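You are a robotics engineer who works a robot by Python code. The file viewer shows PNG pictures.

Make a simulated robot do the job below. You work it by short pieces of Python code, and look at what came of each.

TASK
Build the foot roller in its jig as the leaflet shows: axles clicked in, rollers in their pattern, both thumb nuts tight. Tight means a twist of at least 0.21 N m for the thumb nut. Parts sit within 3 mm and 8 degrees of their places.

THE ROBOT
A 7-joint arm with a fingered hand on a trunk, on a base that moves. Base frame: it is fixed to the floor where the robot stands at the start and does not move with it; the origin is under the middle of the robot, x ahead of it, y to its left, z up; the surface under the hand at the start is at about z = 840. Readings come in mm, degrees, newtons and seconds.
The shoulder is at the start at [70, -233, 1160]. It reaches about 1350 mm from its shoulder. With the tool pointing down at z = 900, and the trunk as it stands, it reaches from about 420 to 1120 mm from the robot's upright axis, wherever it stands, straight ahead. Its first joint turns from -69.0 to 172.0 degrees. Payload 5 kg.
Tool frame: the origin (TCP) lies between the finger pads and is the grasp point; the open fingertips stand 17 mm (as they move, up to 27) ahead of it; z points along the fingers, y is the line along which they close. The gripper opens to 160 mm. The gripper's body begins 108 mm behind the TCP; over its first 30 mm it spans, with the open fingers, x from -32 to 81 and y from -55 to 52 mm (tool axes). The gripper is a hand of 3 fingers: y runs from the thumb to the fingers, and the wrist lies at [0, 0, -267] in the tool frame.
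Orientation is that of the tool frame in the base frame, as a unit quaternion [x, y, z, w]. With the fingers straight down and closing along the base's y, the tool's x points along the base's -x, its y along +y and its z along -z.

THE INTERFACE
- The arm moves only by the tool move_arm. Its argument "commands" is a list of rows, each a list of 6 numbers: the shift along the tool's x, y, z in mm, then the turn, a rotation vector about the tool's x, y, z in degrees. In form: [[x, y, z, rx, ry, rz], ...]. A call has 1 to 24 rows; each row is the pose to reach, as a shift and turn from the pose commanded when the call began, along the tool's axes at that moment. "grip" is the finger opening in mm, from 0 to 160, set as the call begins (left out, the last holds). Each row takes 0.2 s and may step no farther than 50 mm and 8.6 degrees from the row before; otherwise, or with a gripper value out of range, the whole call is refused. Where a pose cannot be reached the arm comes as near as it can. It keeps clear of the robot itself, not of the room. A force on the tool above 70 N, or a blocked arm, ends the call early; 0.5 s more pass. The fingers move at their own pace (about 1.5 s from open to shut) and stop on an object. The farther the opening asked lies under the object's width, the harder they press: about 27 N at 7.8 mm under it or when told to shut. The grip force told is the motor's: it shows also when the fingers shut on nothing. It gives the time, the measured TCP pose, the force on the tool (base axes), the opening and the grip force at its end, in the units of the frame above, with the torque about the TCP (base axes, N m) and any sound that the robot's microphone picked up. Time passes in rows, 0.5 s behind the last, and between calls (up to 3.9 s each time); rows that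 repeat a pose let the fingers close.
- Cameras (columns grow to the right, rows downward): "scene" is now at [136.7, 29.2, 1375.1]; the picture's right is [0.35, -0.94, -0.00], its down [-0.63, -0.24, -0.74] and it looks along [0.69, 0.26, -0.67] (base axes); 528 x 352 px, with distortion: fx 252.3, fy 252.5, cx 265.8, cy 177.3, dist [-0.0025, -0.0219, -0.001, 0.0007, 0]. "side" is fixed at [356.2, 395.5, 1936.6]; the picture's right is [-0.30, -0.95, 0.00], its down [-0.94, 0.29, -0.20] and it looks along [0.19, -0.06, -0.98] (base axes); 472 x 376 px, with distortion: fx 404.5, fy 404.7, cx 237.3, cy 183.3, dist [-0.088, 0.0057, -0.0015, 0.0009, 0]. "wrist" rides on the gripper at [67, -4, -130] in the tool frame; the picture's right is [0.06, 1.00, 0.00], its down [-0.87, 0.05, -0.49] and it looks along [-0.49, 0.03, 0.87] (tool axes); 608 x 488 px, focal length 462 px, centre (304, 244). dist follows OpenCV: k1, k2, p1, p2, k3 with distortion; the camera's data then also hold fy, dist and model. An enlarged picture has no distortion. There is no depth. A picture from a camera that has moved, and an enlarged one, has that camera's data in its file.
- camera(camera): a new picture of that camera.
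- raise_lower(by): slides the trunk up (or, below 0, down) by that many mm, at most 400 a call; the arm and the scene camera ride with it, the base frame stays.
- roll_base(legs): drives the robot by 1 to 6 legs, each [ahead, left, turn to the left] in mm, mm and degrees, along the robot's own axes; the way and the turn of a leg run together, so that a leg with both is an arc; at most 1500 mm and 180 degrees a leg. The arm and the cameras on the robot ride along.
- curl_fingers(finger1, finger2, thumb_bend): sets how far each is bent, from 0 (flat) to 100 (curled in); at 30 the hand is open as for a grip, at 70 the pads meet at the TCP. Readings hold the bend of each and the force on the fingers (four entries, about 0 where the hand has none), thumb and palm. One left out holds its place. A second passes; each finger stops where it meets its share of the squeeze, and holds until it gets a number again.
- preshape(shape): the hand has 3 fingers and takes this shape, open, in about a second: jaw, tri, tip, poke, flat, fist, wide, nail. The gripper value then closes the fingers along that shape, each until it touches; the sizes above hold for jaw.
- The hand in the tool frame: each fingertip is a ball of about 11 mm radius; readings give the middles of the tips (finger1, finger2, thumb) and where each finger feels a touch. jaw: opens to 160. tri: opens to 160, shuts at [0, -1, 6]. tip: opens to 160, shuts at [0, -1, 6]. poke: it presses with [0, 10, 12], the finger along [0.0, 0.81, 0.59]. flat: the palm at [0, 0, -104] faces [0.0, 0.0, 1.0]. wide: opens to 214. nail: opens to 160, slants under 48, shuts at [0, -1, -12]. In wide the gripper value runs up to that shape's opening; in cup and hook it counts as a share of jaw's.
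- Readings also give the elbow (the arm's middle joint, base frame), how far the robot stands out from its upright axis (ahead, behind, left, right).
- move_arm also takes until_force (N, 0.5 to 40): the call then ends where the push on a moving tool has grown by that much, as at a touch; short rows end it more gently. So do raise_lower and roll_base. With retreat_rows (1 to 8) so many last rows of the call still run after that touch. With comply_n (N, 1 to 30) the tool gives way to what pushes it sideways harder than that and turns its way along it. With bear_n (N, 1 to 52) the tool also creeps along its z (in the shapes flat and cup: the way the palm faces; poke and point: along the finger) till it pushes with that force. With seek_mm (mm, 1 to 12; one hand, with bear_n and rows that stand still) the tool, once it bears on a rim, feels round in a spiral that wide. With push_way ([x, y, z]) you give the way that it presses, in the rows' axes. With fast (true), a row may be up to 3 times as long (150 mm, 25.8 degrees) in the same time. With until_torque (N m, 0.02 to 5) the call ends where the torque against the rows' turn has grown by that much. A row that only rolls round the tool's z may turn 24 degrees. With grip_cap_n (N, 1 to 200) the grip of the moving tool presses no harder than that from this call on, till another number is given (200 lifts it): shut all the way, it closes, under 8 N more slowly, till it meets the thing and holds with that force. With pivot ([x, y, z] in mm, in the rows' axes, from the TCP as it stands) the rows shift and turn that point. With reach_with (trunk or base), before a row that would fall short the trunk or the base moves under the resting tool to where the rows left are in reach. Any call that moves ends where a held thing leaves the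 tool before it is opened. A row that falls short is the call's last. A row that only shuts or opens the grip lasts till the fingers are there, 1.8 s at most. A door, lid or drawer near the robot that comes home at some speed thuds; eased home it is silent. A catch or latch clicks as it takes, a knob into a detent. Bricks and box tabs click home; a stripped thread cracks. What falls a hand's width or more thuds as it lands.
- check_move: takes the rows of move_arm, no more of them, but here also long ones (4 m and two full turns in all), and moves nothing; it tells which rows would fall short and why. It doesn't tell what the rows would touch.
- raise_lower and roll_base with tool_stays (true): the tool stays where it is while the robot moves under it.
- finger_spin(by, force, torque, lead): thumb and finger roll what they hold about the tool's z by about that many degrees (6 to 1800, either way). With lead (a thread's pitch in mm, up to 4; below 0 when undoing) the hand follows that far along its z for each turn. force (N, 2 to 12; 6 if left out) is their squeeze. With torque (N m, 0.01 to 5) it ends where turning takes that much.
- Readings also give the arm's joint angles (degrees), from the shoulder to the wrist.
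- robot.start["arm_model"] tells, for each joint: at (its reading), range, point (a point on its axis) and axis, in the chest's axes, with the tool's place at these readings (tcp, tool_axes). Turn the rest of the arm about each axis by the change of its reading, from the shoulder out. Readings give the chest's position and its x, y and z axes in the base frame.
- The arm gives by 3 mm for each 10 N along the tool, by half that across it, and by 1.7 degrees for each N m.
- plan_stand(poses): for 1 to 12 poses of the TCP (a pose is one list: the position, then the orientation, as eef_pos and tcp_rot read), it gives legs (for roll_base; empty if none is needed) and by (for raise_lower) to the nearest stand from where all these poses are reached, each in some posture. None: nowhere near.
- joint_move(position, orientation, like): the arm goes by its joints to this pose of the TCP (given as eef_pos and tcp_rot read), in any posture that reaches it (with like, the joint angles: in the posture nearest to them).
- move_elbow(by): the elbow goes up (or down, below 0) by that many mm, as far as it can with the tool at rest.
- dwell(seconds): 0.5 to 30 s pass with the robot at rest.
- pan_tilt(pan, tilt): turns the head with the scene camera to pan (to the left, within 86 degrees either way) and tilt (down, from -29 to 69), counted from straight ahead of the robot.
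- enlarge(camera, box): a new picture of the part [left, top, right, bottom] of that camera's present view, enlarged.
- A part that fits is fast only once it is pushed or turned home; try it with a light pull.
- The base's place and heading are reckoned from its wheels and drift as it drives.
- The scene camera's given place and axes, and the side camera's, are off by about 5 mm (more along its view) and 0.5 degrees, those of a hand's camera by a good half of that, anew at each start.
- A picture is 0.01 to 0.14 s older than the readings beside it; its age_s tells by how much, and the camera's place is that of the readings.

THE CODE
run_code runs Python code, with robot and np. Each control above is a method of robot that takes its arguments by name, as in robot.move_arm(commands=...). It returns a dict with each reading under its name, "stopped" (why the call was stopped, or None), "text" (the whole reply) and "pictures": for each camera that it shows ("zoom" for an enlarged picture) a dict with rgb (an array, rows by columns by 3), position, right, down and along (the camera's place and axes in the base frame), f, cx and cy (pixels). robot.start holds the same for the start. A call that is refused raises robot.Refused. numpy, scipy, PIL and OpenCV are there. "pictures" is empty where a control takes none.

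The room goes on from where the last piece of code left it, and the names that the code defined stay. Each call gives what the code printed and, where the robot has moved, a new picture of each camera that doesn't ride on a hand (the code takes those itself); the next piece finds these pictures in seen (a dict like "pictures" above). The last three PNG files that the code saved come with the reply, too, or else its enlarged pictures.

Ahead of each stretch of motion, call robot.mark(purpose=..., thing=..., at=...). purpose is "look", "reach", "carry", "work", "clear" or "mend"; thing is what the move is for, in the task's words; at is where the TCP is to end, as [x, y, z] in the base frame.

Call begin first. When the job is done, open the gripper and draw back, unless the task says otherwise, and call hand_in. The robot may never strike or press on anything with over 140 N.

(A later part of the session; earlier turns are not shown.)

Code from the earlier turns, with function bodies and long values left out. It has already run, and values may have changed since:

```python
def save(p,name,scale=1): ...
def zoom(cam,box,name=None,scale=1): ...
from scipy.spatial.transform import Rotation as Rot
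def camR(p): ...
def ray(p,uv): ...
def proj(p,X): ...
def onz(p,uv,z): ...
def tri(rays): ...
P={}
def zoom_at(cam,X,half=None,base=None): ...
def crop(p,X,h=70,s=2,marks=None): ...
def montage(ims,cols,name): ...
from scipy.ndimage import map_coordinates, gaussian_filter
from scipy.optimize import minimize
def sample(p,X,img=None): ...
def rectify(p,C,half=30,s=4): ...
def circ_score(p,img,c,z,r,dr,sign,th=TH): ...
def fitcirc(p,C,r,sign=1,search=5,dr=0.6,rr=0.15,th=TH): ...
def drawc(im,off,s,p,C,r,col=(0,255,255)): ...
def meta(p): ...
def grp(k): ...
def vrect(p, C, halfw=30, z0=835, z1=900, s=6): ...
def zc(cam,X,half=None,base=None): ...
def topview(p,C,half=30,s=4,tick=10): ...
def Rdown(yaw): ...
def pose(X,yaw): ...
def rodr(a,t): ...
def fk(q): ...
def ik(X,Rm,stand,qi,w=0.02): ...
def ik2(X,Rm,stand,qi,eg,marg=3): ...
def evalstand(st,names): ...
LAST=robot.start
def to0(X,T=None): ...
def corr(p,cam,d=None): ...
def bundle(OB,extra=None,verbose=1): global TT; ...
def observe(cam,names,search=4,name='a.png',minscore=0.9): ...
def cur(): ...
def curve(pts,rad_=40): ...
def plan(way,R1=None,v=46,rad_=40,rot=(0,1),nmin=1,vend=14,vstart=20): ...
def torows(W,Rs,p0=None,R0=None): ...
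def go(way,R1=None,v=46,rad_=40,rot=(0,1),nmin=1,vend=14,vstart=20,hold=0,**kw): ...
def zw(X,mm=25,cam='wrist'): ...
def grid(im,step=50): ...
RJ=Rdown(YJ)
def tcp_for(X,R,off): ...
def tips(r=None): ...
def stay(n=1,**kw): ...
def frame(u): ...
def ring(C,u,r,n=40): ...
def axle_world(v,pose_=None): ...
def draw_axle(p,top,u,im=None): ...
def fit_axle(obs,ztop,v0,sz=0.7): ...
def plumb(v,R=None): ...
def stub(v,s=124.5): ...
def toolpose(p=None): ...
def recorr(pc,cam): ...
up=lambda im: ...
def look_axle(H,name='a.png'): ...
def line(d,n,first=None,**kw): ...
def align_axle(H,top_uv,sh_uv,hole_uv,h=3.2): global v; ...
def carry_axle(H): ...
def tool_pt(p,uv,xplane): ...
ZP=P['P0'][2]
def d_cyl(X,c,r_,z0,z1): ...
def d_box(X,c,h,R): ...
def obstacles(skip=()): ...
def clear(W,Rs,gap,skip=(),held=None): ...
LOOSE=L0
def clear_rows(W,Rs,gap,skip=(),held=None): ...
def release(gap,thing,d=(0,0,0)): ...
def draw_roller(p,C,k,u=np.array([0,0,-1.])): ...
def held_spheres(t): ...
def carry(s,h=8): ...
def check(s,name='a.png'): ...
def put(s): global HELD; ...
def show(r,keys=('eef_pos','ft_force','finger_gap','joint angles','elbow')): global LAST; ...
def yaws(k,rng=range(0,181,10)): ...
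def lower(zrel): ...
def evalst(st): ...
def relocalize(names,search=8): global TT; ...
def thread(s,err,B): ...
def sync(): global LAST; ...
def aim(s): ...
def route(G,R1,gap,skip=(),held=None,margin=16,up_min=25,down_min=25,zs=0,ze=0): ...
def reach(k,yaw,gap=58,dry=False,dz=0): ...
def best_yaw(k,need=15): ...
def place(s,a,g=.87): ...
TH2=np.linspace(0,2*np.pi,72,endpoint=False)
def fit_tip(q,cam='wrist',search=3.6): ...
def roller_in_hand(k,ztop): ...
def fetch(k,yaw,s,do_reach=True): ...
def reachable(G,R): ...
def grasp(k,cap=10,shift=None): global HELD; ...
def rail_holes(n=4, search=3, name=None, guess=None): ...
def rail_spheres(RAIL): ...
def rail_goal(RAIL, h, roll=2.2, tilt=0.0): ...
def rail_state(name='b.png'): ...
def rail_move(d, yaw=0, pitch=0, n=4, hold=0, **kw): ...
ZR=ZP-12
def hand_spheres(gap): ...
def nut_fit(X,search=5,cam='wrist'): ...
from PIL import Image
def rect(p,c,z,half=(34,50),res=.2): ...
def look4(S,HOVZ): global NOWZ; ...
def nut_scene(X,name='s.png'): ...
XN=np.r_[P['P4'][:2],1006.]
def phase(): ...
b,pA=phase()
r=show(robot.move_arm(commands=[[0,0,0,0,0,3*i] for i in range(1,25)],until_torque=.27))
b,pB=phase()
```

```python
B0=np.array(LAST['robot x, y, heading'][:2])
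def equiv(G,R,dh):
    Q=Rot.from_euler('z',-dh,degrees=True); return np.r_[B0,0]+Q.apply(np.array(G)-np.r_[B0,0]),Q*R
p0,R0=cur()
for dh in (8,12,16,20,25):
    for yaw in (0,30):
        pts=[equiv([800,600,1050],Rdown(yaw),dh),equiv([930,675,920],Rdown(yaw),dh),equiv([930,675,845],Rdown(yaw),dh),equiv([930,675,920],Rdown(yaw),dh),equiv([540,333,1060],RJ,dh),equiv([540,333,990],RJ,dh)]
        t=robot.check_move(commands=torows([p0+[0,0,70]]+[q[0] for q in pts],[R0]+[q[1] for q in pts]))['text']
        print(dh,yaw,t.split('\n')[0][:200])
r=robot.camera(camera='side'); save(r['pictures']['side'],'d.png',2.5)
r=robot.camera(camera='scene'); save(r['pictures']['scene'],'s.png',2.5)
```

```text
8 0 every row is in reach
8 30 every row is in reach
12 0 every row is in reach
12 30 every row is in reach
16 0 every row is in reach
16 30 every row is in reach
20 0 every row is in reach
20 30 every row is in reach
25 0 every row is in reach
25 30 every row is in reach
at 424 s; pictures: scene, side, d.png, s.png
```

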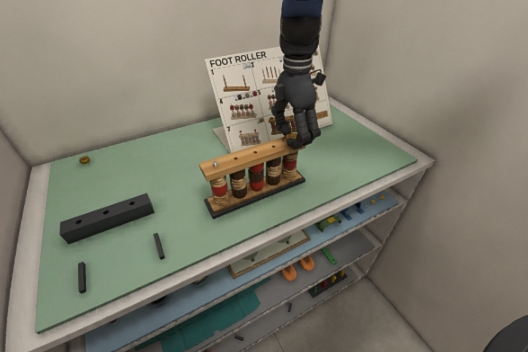

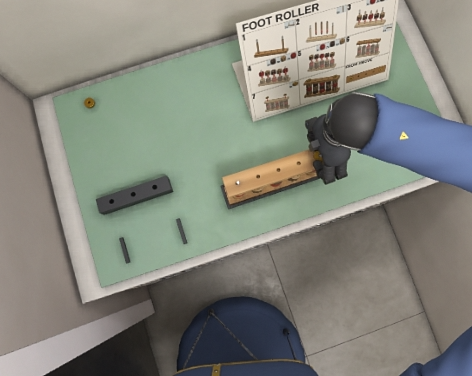

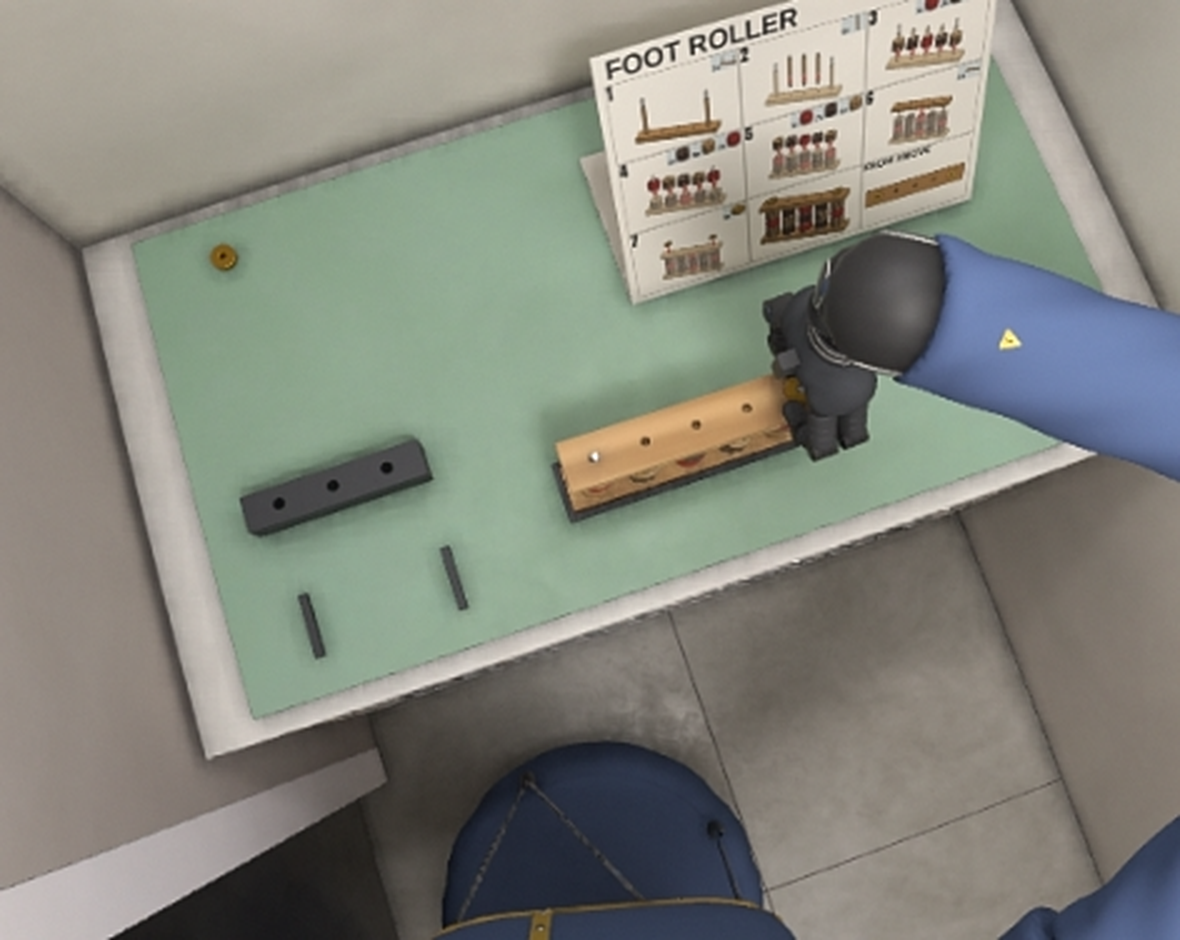

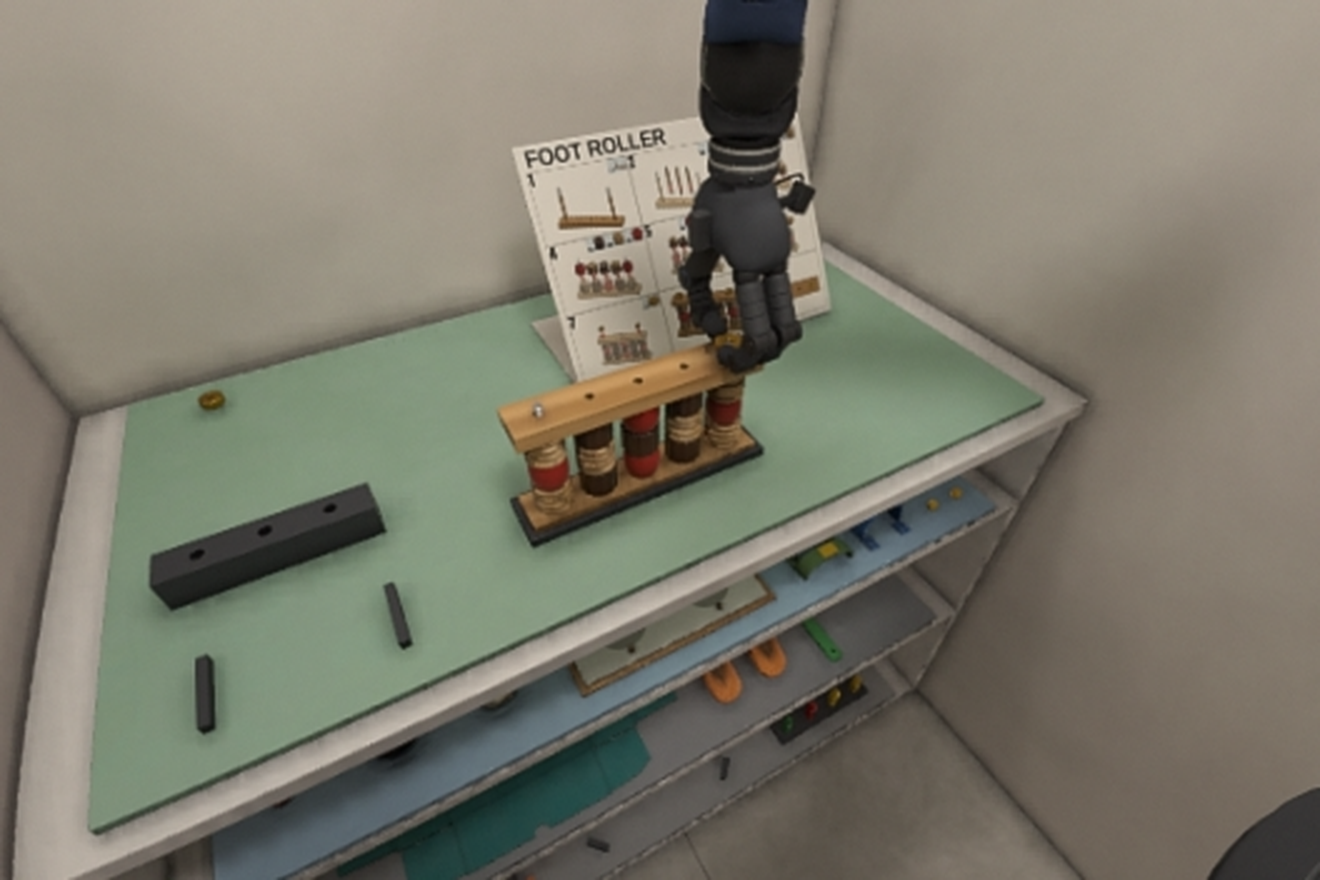

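```python
for yaw in (-20,0,15,30,45,60): print(yaw,clear([np.r_[P['N2'][:2],900]],[Rdown(yaw)],50,('N2',)))
PRE=corr(robot.camera(camera='scene')['pictures']['scene'],'scene')
PREN=nut_scene(np.r_[P['N2'][:2],862.8],'a.png'); print(PREN)
sync(); p0,R0=cur()
robot.mark(purpose='clear',thing='thumb nut',at=[float(p0[0]),float(p0[1]),1040.])
r=stay(1,grip=39); tips()
way=[np.r_[p0[:2],1062],np.array([650,390,1062.])]
W,Rs=plan(way,Rdown(55),46,[45],(0.2,1),1,20,14); print(np.round(W), clear_rows(W,Rs,60).round())
robot.mark(purpose='reach',thing='thumb nut',at=[float(P['N2'][0]),float(P['N2'][1]),852.])
r=go(way,Rdown(55),rad_=[45],rot=(0.2,1),vend=20,vstart=14)
r=show(robot.roll_base(legs=[[0,0,12]])); print(r['robot x, y, heading'])
```

```text
-20 [(14.7, 'walls'), (235.5, 'rack'), (350.6, 'strip1')]
0 [(14.7, 'walls'), (234.7, 'rack'), (350.0, 'strip1')]
15 [(14.7, 'walls'), (235.9, 'rack'), (351.5, 'strip1')]
30 [(14.7, 'walls'), (228.4, 'rack'), (346.5, 'strip1')]
45 [(14.7, 'walls'), (217.1, 'rack'), (334.8, 'strip1')]
60 [(5.0, 'walls'), (209.4, 'rack'), (327.1, 'strip1')]
(array([916.45, 665.69, 864.33]), np.float64(0.6038638045845531))
t=425.1  rpy [-0.3  0.3 93. ] eef_pos=[545.8, 126.8, 991.9] ft_force=[-0.1, 0.2, -0.1] finger_gap=38.7 joint angles=[129.6, 42.5, -118.3, 118.9, -76.6, 24.0, -33.3] elbow=[231.7, -165.0, 1423.1] {'mean force': [0.67, -0.54, 0.48]}
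   tips [[15.4, 29.8, -12.3], [-15.7, 29.7, -10.3], [0.4, -32.0, -12.2]] ff [0.0, 0.1, 0.0, 0.0, 0.1, 0.1] tq [0.01, 0.0, 0.01]
[[ 546.  127. 1005.]
 [ 546.  128. 1031.]
 [ 555.  150. 1059.]
 [ 571.  189. 1062.]
 [ 586.  228. 1062.]
 [ 602.  268. 1062.]
 [ 617.  308. 1062.]
 [ 632.  345. 1062.]
 [ 643.  373. 1062.]
 [ 650.  390. 1062.]] [ 5. 25. 45. 53. 53. 53. 52. 58. 64. 74.]
t=427.4  rpy [ 0.  -0.2 54.9] eef_pos=[650.3, 389.9, 1060.0] ft_force=[0.5, -0.1, 0.3] finger_gap=39.0 joint angles=[130.7, 14.4, -113.8, 102.3, -69.3, 35.4, 18.9] elbow=[368.9, 59.4, 1507.5] 
t=428.6  rpy [-0.2 -0.  66.9] eef_pos=[656.9, 535.9, 1061.6] ft_force=[-0.6, -0.1, 0.4] finger_gap=39.0 joint angles=[130.7, 14.5, -113.8, 102.3, -69.3, 35.4, 18.7] elbow=[450.2, 154.3, 1505.6] 
[-46.0, 505.8, -0.5]
at 429 s; pictures: scene, side, a.png
```

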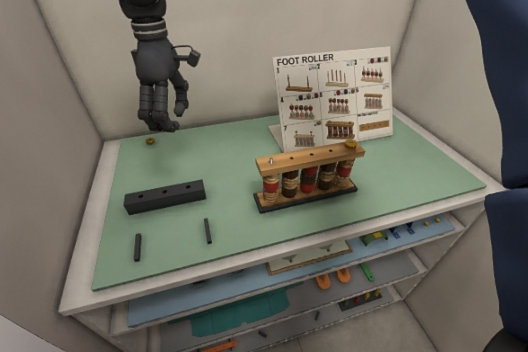

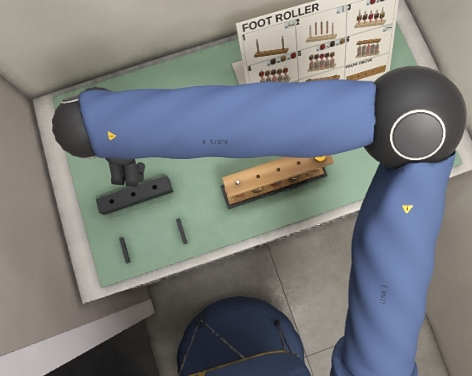

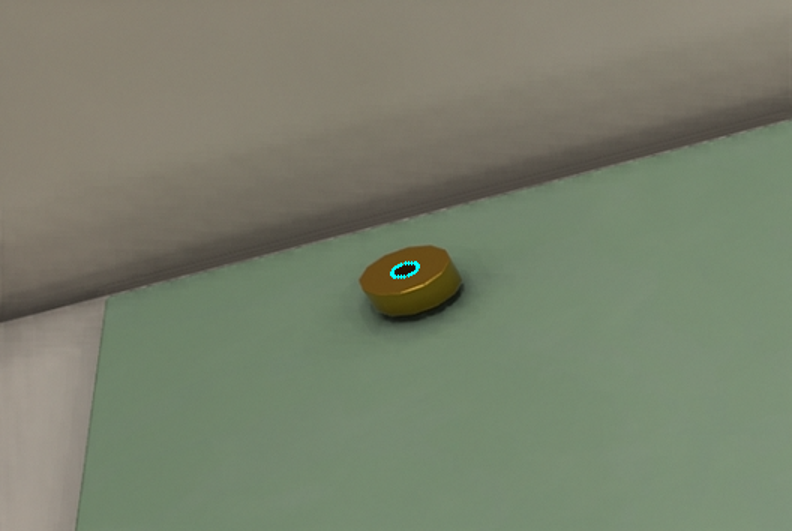

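```python
def hole_at(X,cam='scene',r0=4.4,search=8):
    p=corr(zw(X,25,cam),cam); img=np.log(gaussian_filter(p['rgb'].astype(float),(1,1,0))+12); e=np.c_[np.cos(TH2),np.sin(TH2),0*TH2]
    def sc_(c):
        Cc=np.r_[c,X[2]]; return np.mean(np.sqrt(np.clip((sample(p,Cc+e*(r0+.7),img)-sample(p,Cc+e*(r0-.7),img))[:,0],0,1.)))
    gg=np.arange(-search,search+.01,.5); best=max((sc_(X[:2]+[a,b]),a,b) for a in gg for b in gg); x0=X[:2]+best[1:]
    o_=minimize(lambda c:-sc_(c),x0,method='Nelder-Mead',options=dict(initial_simplex=np.vstack([x0,x0+np.eye(2)*.3]),xatol=.02))
    C=np.r_[o_.x,X[2]]; im=p['rgb'].astype(np.uint8).copy(); drawc(im,(0,0),1,p,C,r0); return C,-o_.fun,im
ims=[]
for k,X in [('N2',np.r_[P['N2'][:2],864.3])]+[(q,np.r_[P[q][:2],ZR]) for q in ('H1','H2','H3')]+[('P4',np.r_[P['P4'][:2],1002.7])]:
    C,s_,im=hole_at(X); print(k,C,C-X,round(s_,2)); ims.append(im)
    if k=='N2': N2=C
montage(ims,3,'a.png')
save(zw(np.r_[P['H2'][:2],930],110,'scene'),'s.png',2)
print(LAST['joint angles'])
```

```text
N2 [917.09 663.52 864.3 ] [ 0.53 -1.79  0.  ] 0.59
H1 [540.53 281.49 990.41] [-0.81  0.28  0.  ] 0.9
H2 [541.41 229.4  990.41] [-1.32  0.23  0.  ] 0.93
H3 [542.29 177.39 990.41] [-1.89  0.21  0.  ] 0.97
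P4 [ 545.    123.32 1002.7 ] [-0.57 -1.77  0.  ] 0.63
[130.7, 14.5, -113.8, 102.3, -69.3, 35.4, 18.7]
at 429 s; pictures: a.png, s.png
```

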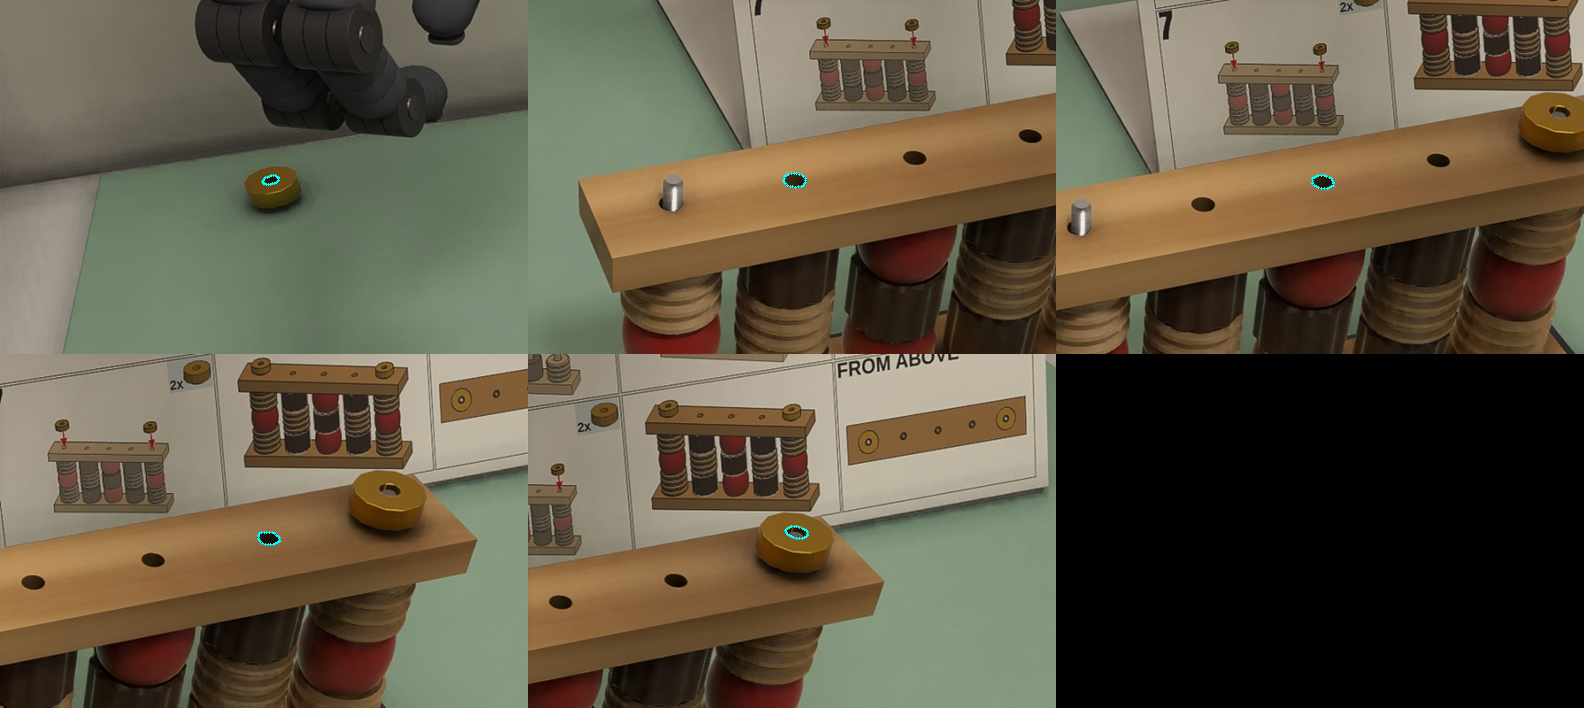

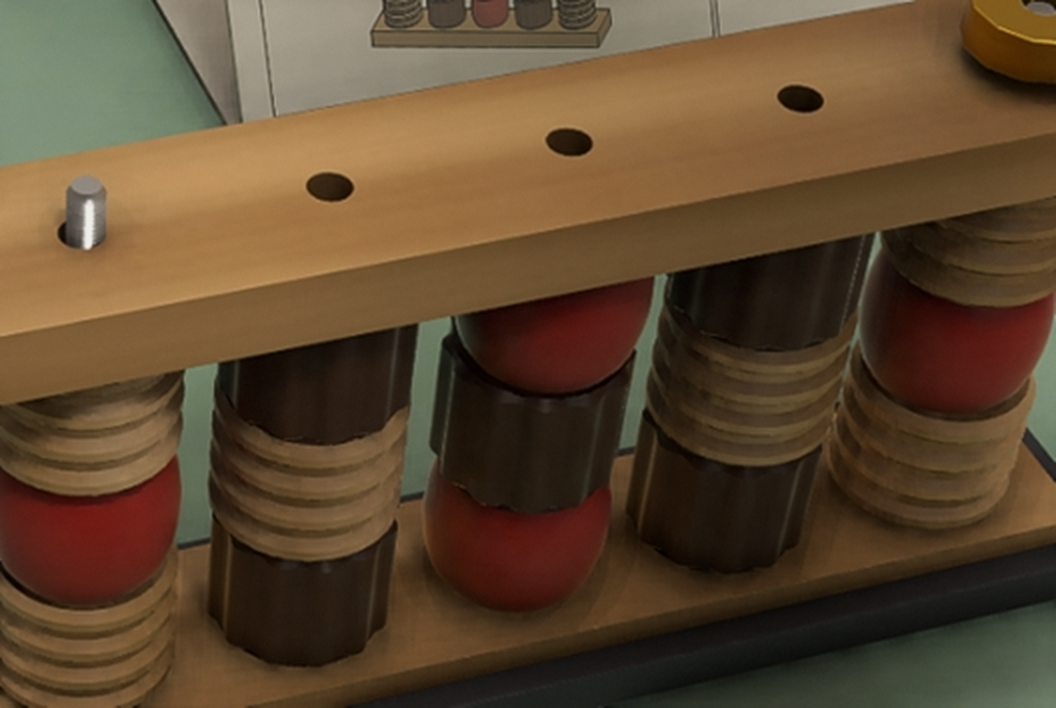

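```python
P['N2']=np.r_[N2[:2],863.3]
sync(); p0,R0=cur(); RN=Rdown(35)
G=np.r_[N2[:2]-RN.apply([0,2,0])[:2]-[1.5,0],879.]
way=[np.r_[G[:2]-[4,2],950],G]
W,Rs=plan(way,RN,46,[50],(0,.8),1,10,20); print(np.round(W), clear_rows(W,Rs,50,('N2',)).round())
t=robot.check_move(commands=torows(W,Rs))['text']; print(t.split('\n')[0])
if t.startswith('every'):
    r=go(way,RN,rad_=[50],rot=(0,.8),vend=10,vstart=20); tips()
    print(sync()); p0,R0=cur(); print(p0)
    C,s_,im,p=nut_fit(P['N2'],search=7); loc=R0.inv().apply(C-p0); print(C,loc,s_); Image.fromarray(im).save('n.png')
    r=robot.camera(camera='wrist'); save(r['pictures']['wrist'],'w.png',1.5)
```

```text
[[ 671.  543. 1055.]
 [ 698.  556. 1043.]
 [ 734.  573. 1028.]
 [ 769.  590. 1012.]
 [ 805.  608.  997.]
 [ 841.  625.  981.]
 [ 877.  642.  965.]
 [ 905.  656.  938.]
 [ 915.  661.  909.]
 [ 916.  662.  888.]
 [ 917.  662.  879.]] [145. 136. 132. 138. 127.  92.  55.  26.  17.  15.  15.]
every row is in reach
t=431.3  rpy [ 0.1 -0.  34.9] eef_pos=[917.9, 663.2, 877.2] ft_force=[0.5, 0.0, -0.3] finger_gap=39.0 joint angles=[107.5, -13.3, -128.7, 44.1, -70.7, 41.8, 23.5] elbow=[543.2, 417.9, 1299.5] 
   tips [[15.4, 29.8, -12.3], [-15.7, 29.7, -10.3], [0.4, -32.0, -12.2]] ff [0.0, 0.0, 0.1, 0.0, 0.0, 0.1] tq [-0.01, -0.04, -0.03]
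[0.26 0.19 0.64]
[918.16 663.39 877.84]
[916.82 666.47 863.3 ] [-0.67  3.28 14.54] 0.6100039860952154
at 431 s; pictures: scene, side, n.png, w.png
```

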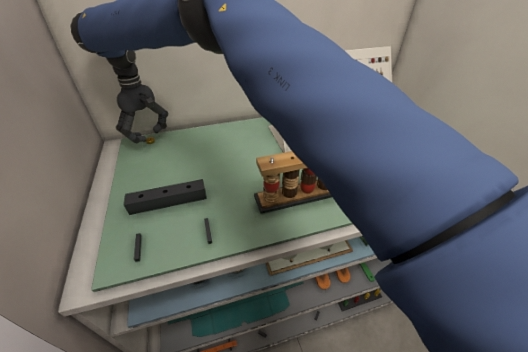

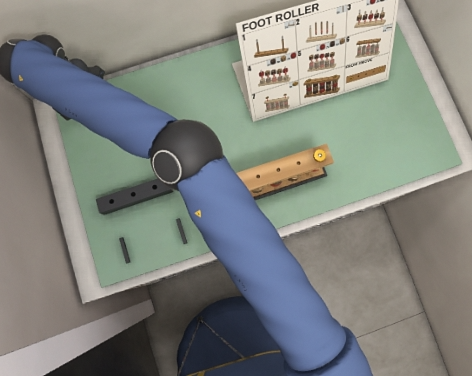

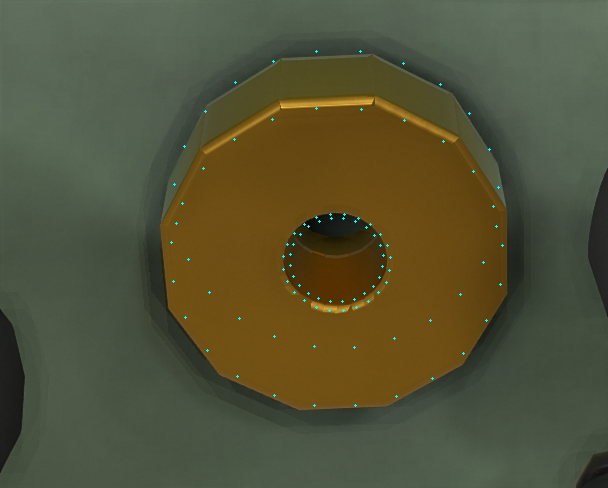

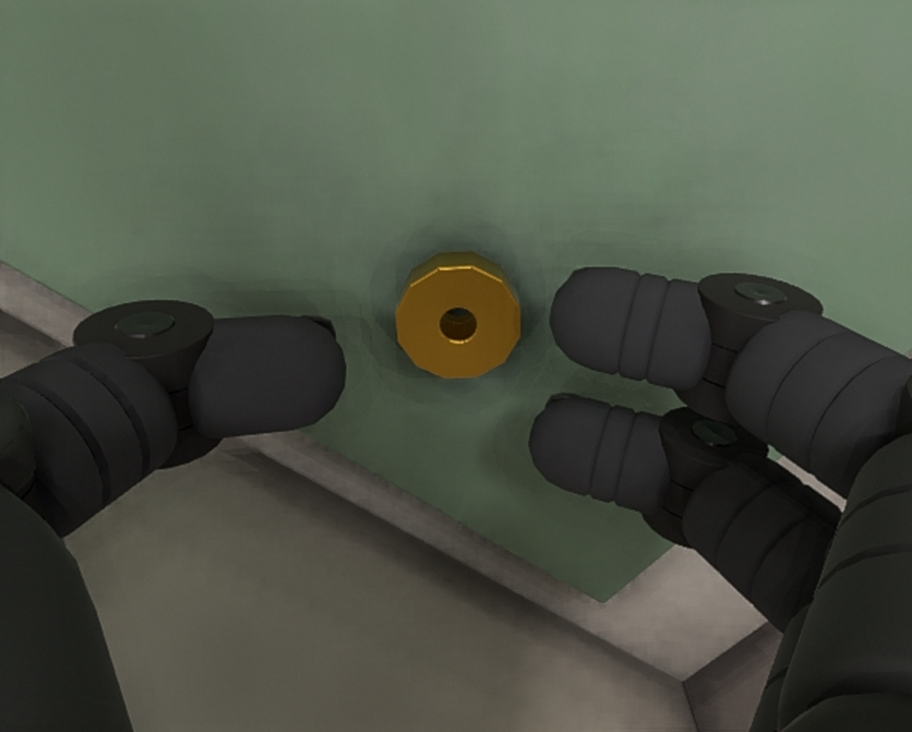

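```python
a,b=.7,1.9
rows=[[a*.7,b*.7,5,0,0,0]]+[[a,b,z,0,0,0] for z in (10,15,19,22,24,25.5,27,28.5,30,31.5,33)]
r=show(robot.move_arm(commands=rows,until_force=2.5)); tips()
print(sync()); p0,R0=cur(); print(p0)
C,s_,im,p=nut_fit(p0+R0.apply([-1,1.5,-12.7]),search=5); loc=R0.inv().apply(C-p0); print(C,loc,s_)
if r['stopped'] and abs(loc[0]+1.3)<2.5 and abs(loc[1]-1.3)<3 and p0[2]<856:
    r=stay(1,grip=0,grip_cap_n=5,bear_n=3); tips(); print(r['grasp_force'], r.get('touch'))
    sync(); p0,R0=cur(); C,s_,im,p=nut_fit(p0+R0.apply([-1,1.5,-12.7]),search=4); print(R0.inv().apply(C-p0),s_)
Image.fromarray(im).save('n.png')
r=robot.camera(camera='wrist'); save(r['pictures']['wrist'],'w.png',1.5)
```

```text
t=433.9 STOP stopped in row 11: the force on the tool changed by as much as was asked; the commanded pose now lies on the row's line, as far along as the tool got rpy [ 0.1 -0.1 34.9] eef_pos=[917.2, 663.7, 851.0] ft_force=[0.0, 0.8, -0.9] finger_gap=39.6 joint angles=[105.7, -13.0, -128.2, 44.4, -69.7, 39.8, 24.3] elbow=[545.9, 416.7, 1279.6] {'stopped in row 11': "the force on the tool changed by as much as was asked; the commanded pose now lies on the row's line, as far along as the tool got"}
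   tips [[15.4, 29.8, -12.3], [-15.0, 30.4, -12.0], [0.4, -32.0, -12.2]] ff [0.0, 0.0, 0.0, 0.1, 0.1, 0.1] tq [0.03, 0.0, 0.01]
[1.34 0.12 1.2 ]
[918.54 663.82 852.2 ]
[917.78 665.49 864.9 ] [ -0.36   1.81 -12.7 ] 0.6339960844203333
t=435.7  rpy [ 0.1 -0.1 34.9] eef_pos=[918.0, 664.9, 849.7] ft_force=[1.1, -1.4, 2.9] finger_gap=17.8 joint angles=[105.6, -13.1, -128.3, 44.2, -69.7, 39.9, 24.3] elbow=[546.8, 418.3, 1284.3] 
   tips [[15.3, 18.3, -11.5], [-14.4, 17.9, -11.4], [0.6, -22.6, -12.7]] ff [3.1, 1.9, 0.0, 0.0, 5.3, 0.0] tq [-0.01, 0.01, -0.01]
4.9 [[10.2, 11.8, -11.4], [-9.2, 10.8, -11.9], [-0.1, -12.4, -13.5]]
[ -0.89   1.06 -12.7 ] 0.6332589949442796
at 436 s; pictures: scene, side, n.png, w.png
```

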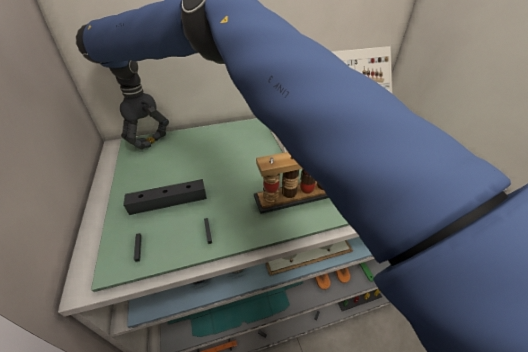

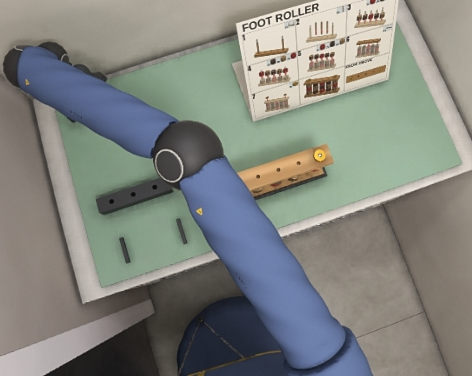

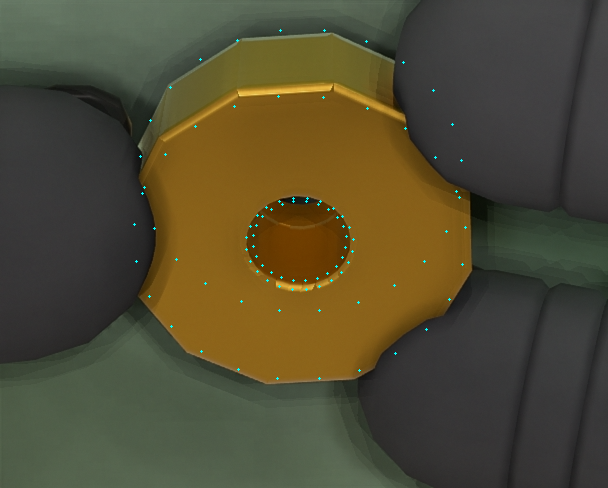

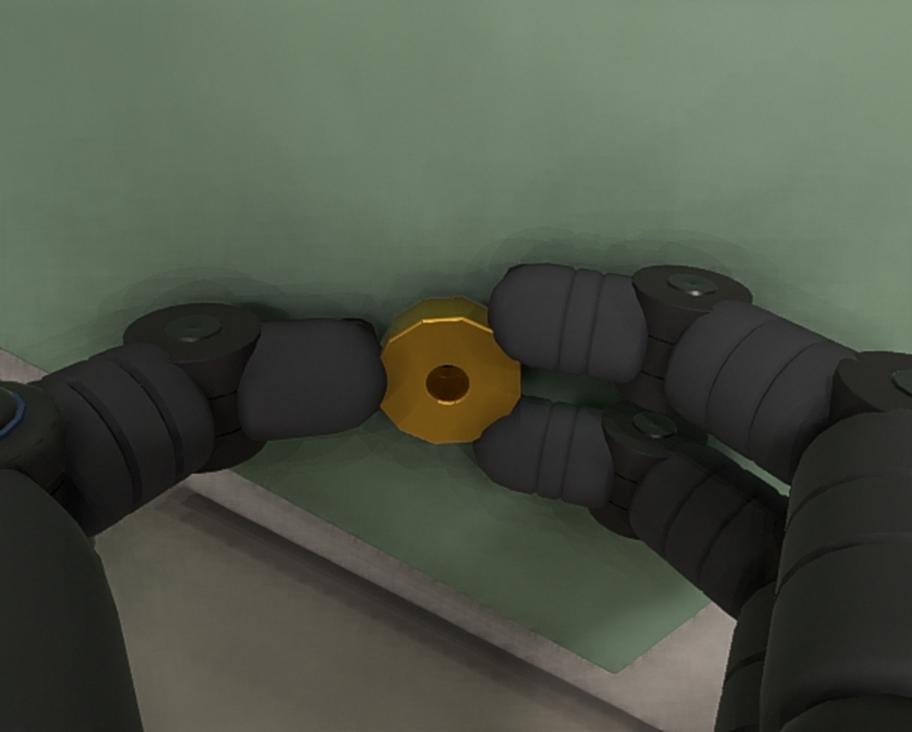

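```python
LOOSE.remove('N2') if 'N2' in LOOSE else None
NOFF=R0.inv().apply(C-p0)
robot.mark(purpose='carry',thing='thumb nut',at=[float(P['P0'][0]),float(P['P0'][1]),1002.])
G=np.r_[P['P0'][:2]+[-.5,-.3],ZP+48]-RJ.apply([NOFF[0],NOFF[1],0])
way=[np.r_[p0[:2]+[-3,-3],935.],np.array([600,385,1085.]),G]
W,Rs=plan(way,RJ,40,[55,60],(0.15,.9),1,10,8)
W=[p0+[0,0,8],p0+[0,0,16]]+[w for w in W if w[2]>p0[2]+21]; Rs=[R0,R0]+Rs[-(len(W)-2):]
print(np.round(W)); print(clear_rows(W,Rs,50).round()); t=robot.check_move(commands=torows(W,Rs))['text']; print(t.split('\n')[0],len(W))
if t.startswith('every'):
    r=show(robot.move_arm(commands=torows(W,Rs))); tips(); print(r['grasp_force'], r.get('touch'))
    print(sync()); p0,R0=cur(); print(p0)
    C,s_,im,p=nut_fit(p0+R0.apply(NOFF),search=2); print(R0.inv().apply(C-p0),s_)
    d,s2,im2=fit_tip('P0',search=5); print(d,s2); S=np.r_[P['P0'][:2],ZP]+d; print('stud in tool',R0.inv().apply(S-p0))
    r=robot.camera(camera='wrist'); save(r['pictures']['wrist'],'w.png',1.5)
    Image.fromarray(im2).save('n.png')
```

```text
[[ 917.  665.  858.]
 [ 917.  665.  866.]
 [ 916.  664.  879.]
 [ 911.  659.  913.]
 [ 892.  642.  943.]
 [ 865.  619.  959.]
 [ 837.  594.  972.]
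 [ 810.  570.  985.]
 [ 782.  546.  998.]
 [ 754.  521. 1011.]
 [ 727.  497. 1025.]
 [ 699.  472. 1038.]
 [ 671.  448. 1051.]
 [ 644.  424. 1064.]
 [ 615.  398. 1073.]
 [ 586.  373. 1072.]
 [ 562.  351. 1063.]
 [ 548.  338. 1054.]
 [ 541.  332. 1050.]]
[ 14.  14.  15.  21.  41.  68.  96. 121. 132. 127. 125. 131. 102.  81.  68.  55.  43.  40.  39.]
every row is in reach 19
t=440.0  rpy [ 0.2 -0.  91.5] eef_pos=[541.3, 332.1, 1051.8] ft_force=[0.1, -0.9, 0.2] finger_gap=17.3 joint angles=[139.4, 36.4, -118.9, 125.8, -70.0, 32.7, -6.8] elbow=[338.8, -43.4, 1501.2] 
   tips [[15.3, 18.3, -11.5], [-15.3, 18.0, -11.2], [0.6, -22.6, -12.7]] ff [2.9, 1.9, 0.1, 0.1, 4.2, 0.0] tq [-0.01, 0.0, 0.01]
5.2 [[8.8, 12.5, -12.0], [-9.8, 11.4, -12.7], [-0.3, -12.7, -12.7]]
[-1.42 -0.21 -1.62]
[ 539.88  331.89 1050.18]
[ -0.83   0.86 -12.7 ] 0.6079790554550706
[-0.98 -0.53  0.  ] 0.35640307077483807
stud in tool [-0.94  0.45 47.77]
at 440 s; pictures: scene, side, w.png, n.png
```

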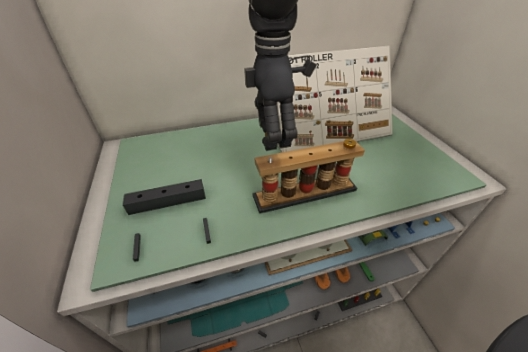

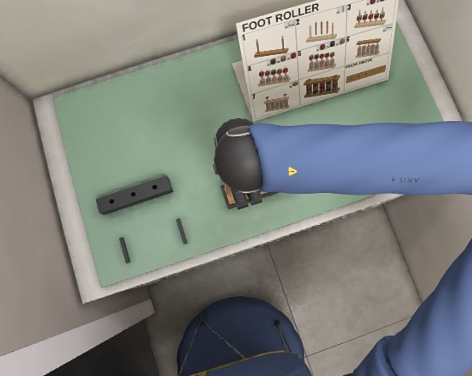

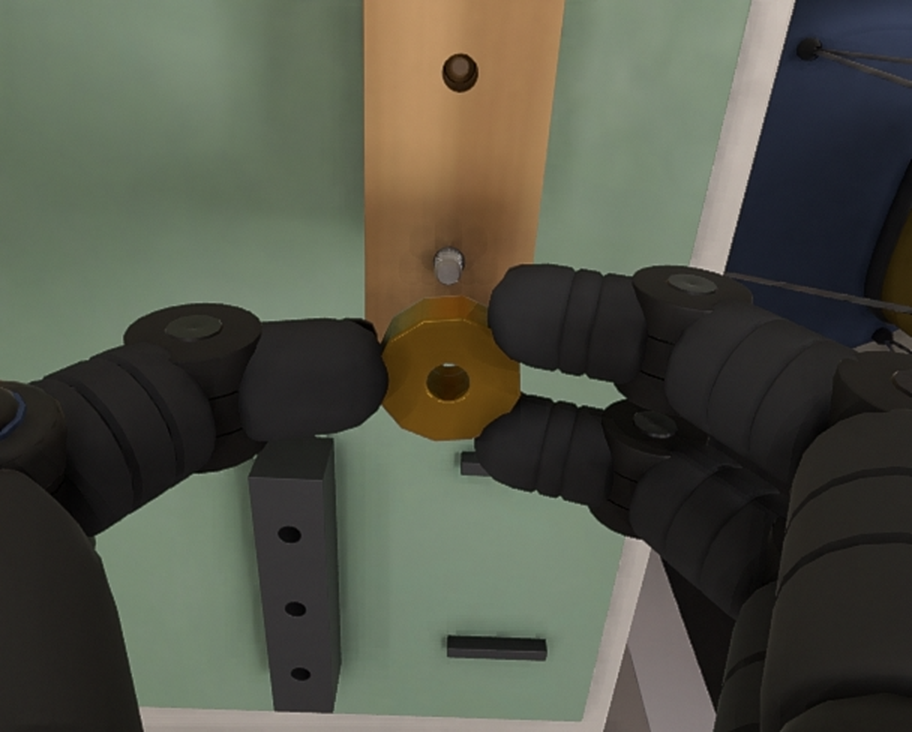

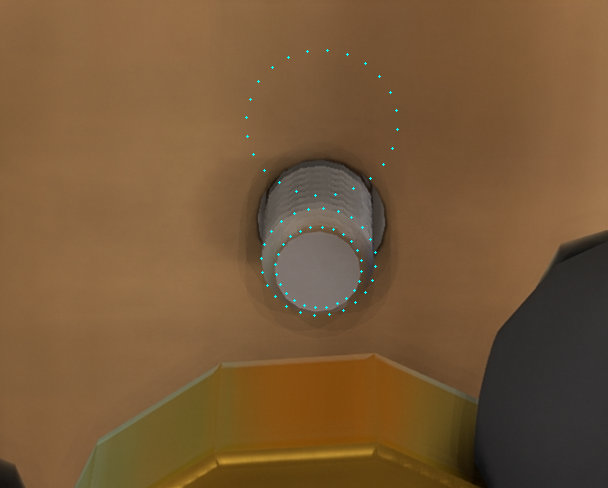

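```python
XH=np.r_[P['H1'][:2],ZR]; H_a,s_,im_a=hole_at(XH,'wrist',5.0,3); print(H_a,s_)
a,b=-1.0,0.0
rows=[[a*.6,b*.6,11,0,0,0]]+[[a,b,z,0,0,0] for z in (26,37,42.5,44.5)]
r=show(robot.move_arm(commands=rows,until_force=2)); tips(); print(sync()); p0,R0=cur(); print(p0)
H_b,s_,im_b=hole_at(XH,'wrist',5.0,3); print(H_b,s_)
S2=S+(H_b-H_a)
C,s_,im,p=nut_fit(p0+R0.apply(NOFF),search=2); nl=R0.inv().apply(C-p0); sl=R0.inv().apply(S2-p0); print(nl,sl,s_)
montage([im_a,im_b,im],3,'n.png')
save(zw(S+[0,0,4],25,'scene'),'s.png',1.3)
```

```text
[540.27 281.72 990.41] 0.9784075244618909
t=442.3  rpy [ 0.3 -0.  91.5] eef_pos=[540.3, 334.2, 1006.5] ft_force=[0.0, 0.1, -0.5] finger_gap=17.3 joint angles=[136.3, 36.2, -120.5, 127.4, -67.6, 28.3, -5.0] elbow=[358.6, -43.7, 1486.6] 
   tips [[15.3, 18.3, -11.5], [-15.5, 17.2, -12.1], [0.6, -24.4, -12.0]] ff [2.3, 2.2, 0.1, 0.0, 3.8, 0.0] tq [-0.01, -0.05, 0.03]
[-0.72 -1.71  0.38]
[ 539.58  332.49 1006.88]
[540.35 281.13 990.41] 0.9615827965860659
[ -0.12   0.3  -12.7 ] [0.35 0.23 4.48] 0.6078787775541407
at 442 s; pictures: scene, side, n.png, s.png
```

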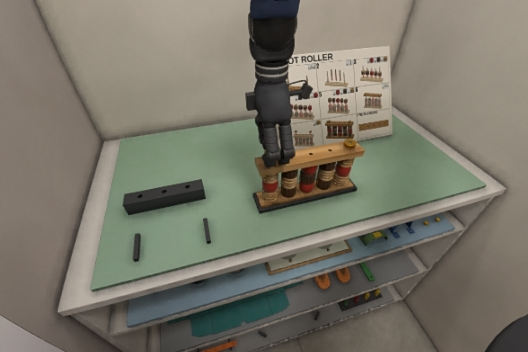

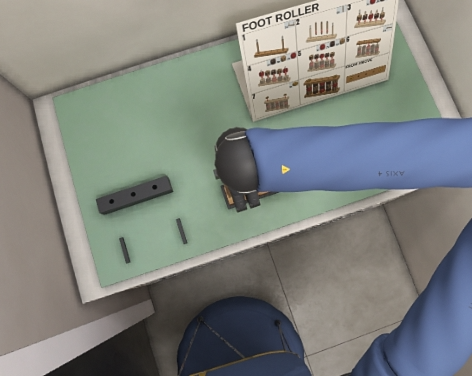

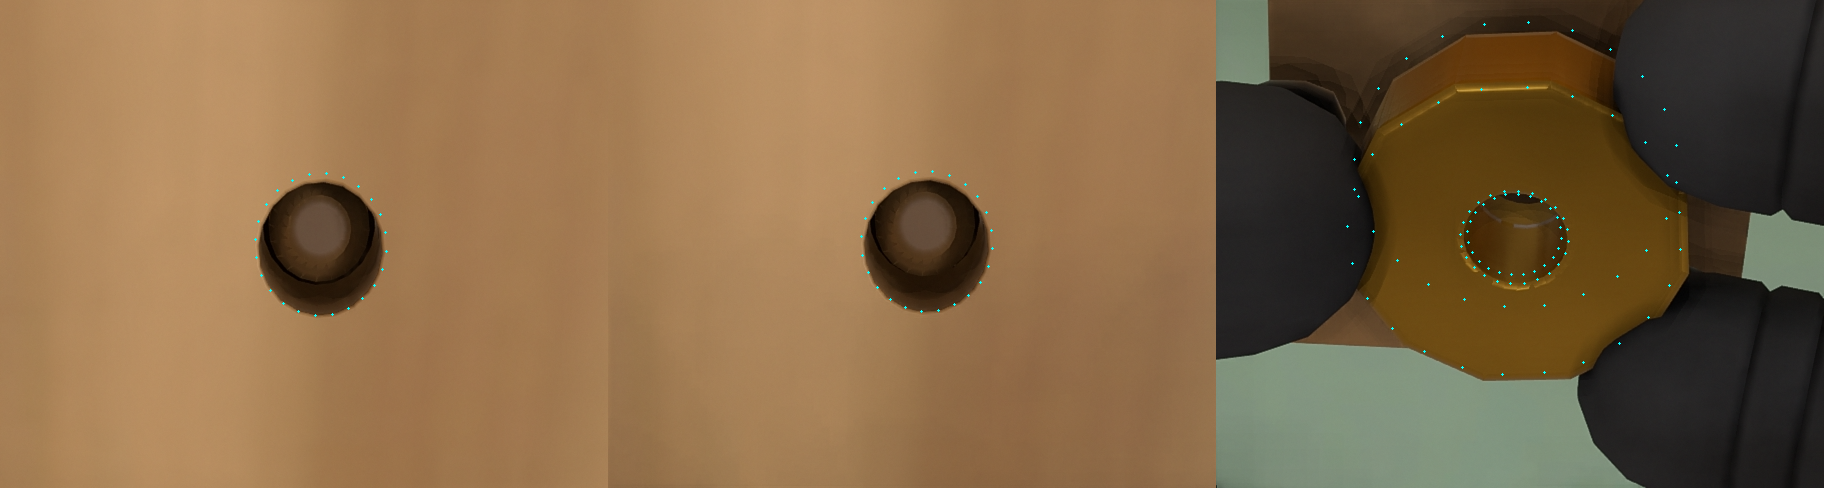

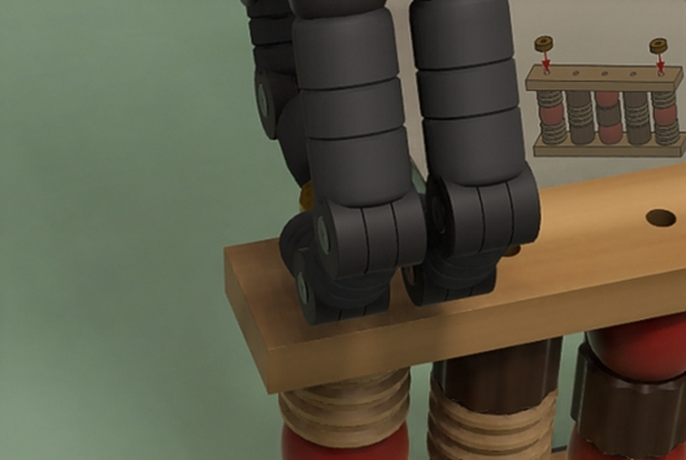

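```python
a,b=.6,0.0
rows=[[a,b,1.2,0,0,0]]+[[a,b,z,0,0,0] for z in np.arange(2.4,12.1,1.2)]
r=show(robot.move_arm(commands=rows,until_force=2)); tips(); print(r.get('touch')); print(sync()); p0,R0=cur(); print(p0)
H_b,s_,im_b=hole_at(XH,'wrist',5.0,3); S2=S+(H_b-H_a)
C,s_,im,p=nut_fit(p0+R0.apply(NOFF),search=2); nl=R0.inv().apply(C-p0); sl=R0.inv().apply(S2-p0); print(nl,sl,s_)
Image.fromarray(im).save('n.png'); print(LAST["joints allow a turn about the tool's z of"])
```

```text
t=444.0 STOP stopped in row 6: the force on the tool changed by as much as was asked; the commanded pose now lies on the row's line, as far along as the tool got rpy [ 0.3 -0.  91.5] eef_pos=[541.6, 332.4, 1001.3] ft_force=[-0.1, 0.4, 1.8] finger_gap=18.2 joint angles=[135.8, 36.3, -120.6, 127.6, -67.6, 27.7, -5.0] elbow=[360.7, -42.3, 1484.2] {'stopped in row 6': "the force on the tool changed by as much as was asked; the commanded pose now lies on the row's line, as far along as the tool got"}
   tips [[15.3, 18.3, -11.5], [-15.4, 18.5, -12.0], [0.1, -23.1, -14.1]] ff [3.0, 2.3, 0.0, 0.0, 4.2, 0.0] tq [0.03, 0.03, -0.02]
[[9.1, 11.7, -12.5], [-9.1, 10.7, -12.1], [-0.5, -12.7, -14.5]]
[-1.33 -1.84  0.81]
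[ 540.27  330.56 1002.11]
[ -0.86   1.29 -12.7 ] [-0.83  0.28 -0.3 ] 0.6010343392439221
[170.0, -170.0]
at 444 s; pictures: scene, side, n.png
```

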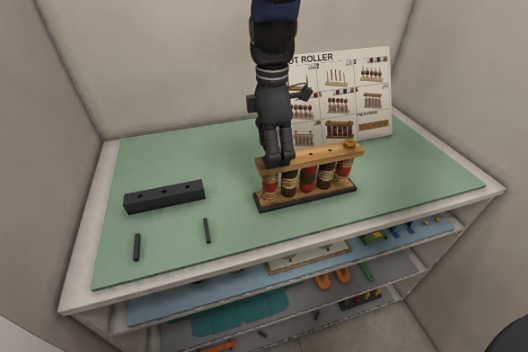

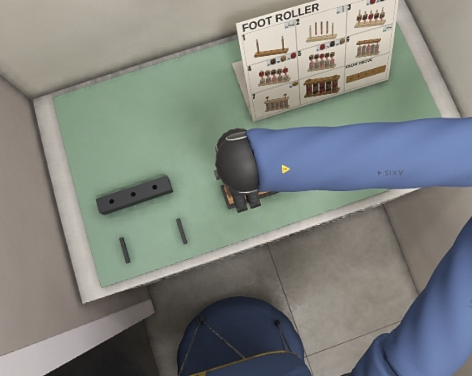

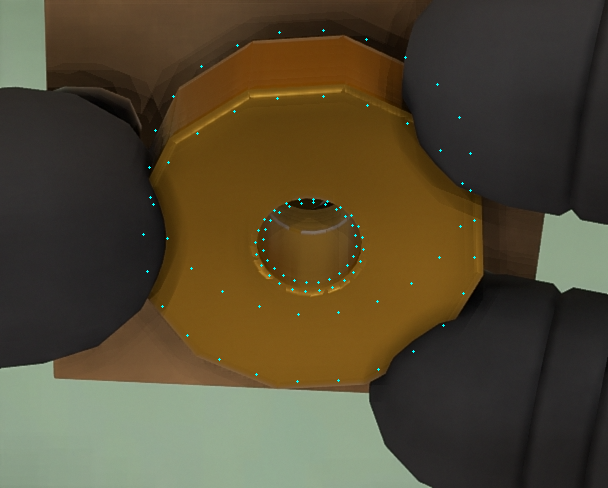

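```python
robot.mark(purpose='work',thing='thumb nut',at=[float(S[0]),float(S[1]),992.])
rows=[[0,-.7,0,0,0,0]]+[[0,-.7,0,0,0,a] for a in (8,22,40,60,80,100,120,138,152,158)]
r=show(robot.move_arm(commands=rows,bear_n=3,until_torque=.12)); tips(); print(r.get('touch')); print(sync()); p0,R0=cur(); print(p0)
XN0=np.r_[S[:2],1006.]; print(nut_scene(XN0))
C,s_,im,p=nut_fit(p0+R0.apply(NOFF),search=3); print('nut',R0.inv().apply(C-p0),C,s_); Image.fromarray(im).save('n.png')
```

```text
t=447.1  rpy [ -0.3   0.1 -67. ] eef_pos=[540.4, 332.7, 994.7] ft_force=[-2.1, 1.4, 2.8] finger_gap=18.8 joint angles=[126.0, 39.5, -108.4, 127.2, -77.8, 24.9, 152.3] elbow=[392.2, -67.3, 1417.2] 
   tips [[15.8, 18.0, -13.0], [-14.8, 17.1, -13.1], [0.1, -23.1, -14.1]] ff [3.5, 1.5, 0.0, 0.0, 5.0, 0.0] tq [-0.01, -0.02, 0.02]
[[9.0, 11.9, -13.0], [-9.3, 11.2, -13.2], [0.4, -13.3, -14.2]]
[ 1.35 -1.41 -0.55]
[541.75 331.29 994.15]
(array([ 539.25,  332.66, 1010.26]), np.float64(0.7672139736746585))
nut [ -0.9    1.11 -12.7 ] [ 543.16  330.89 1006.85] 0.6530563706824346
at 447 s; pictures: scene, side, s.png, n.png
```

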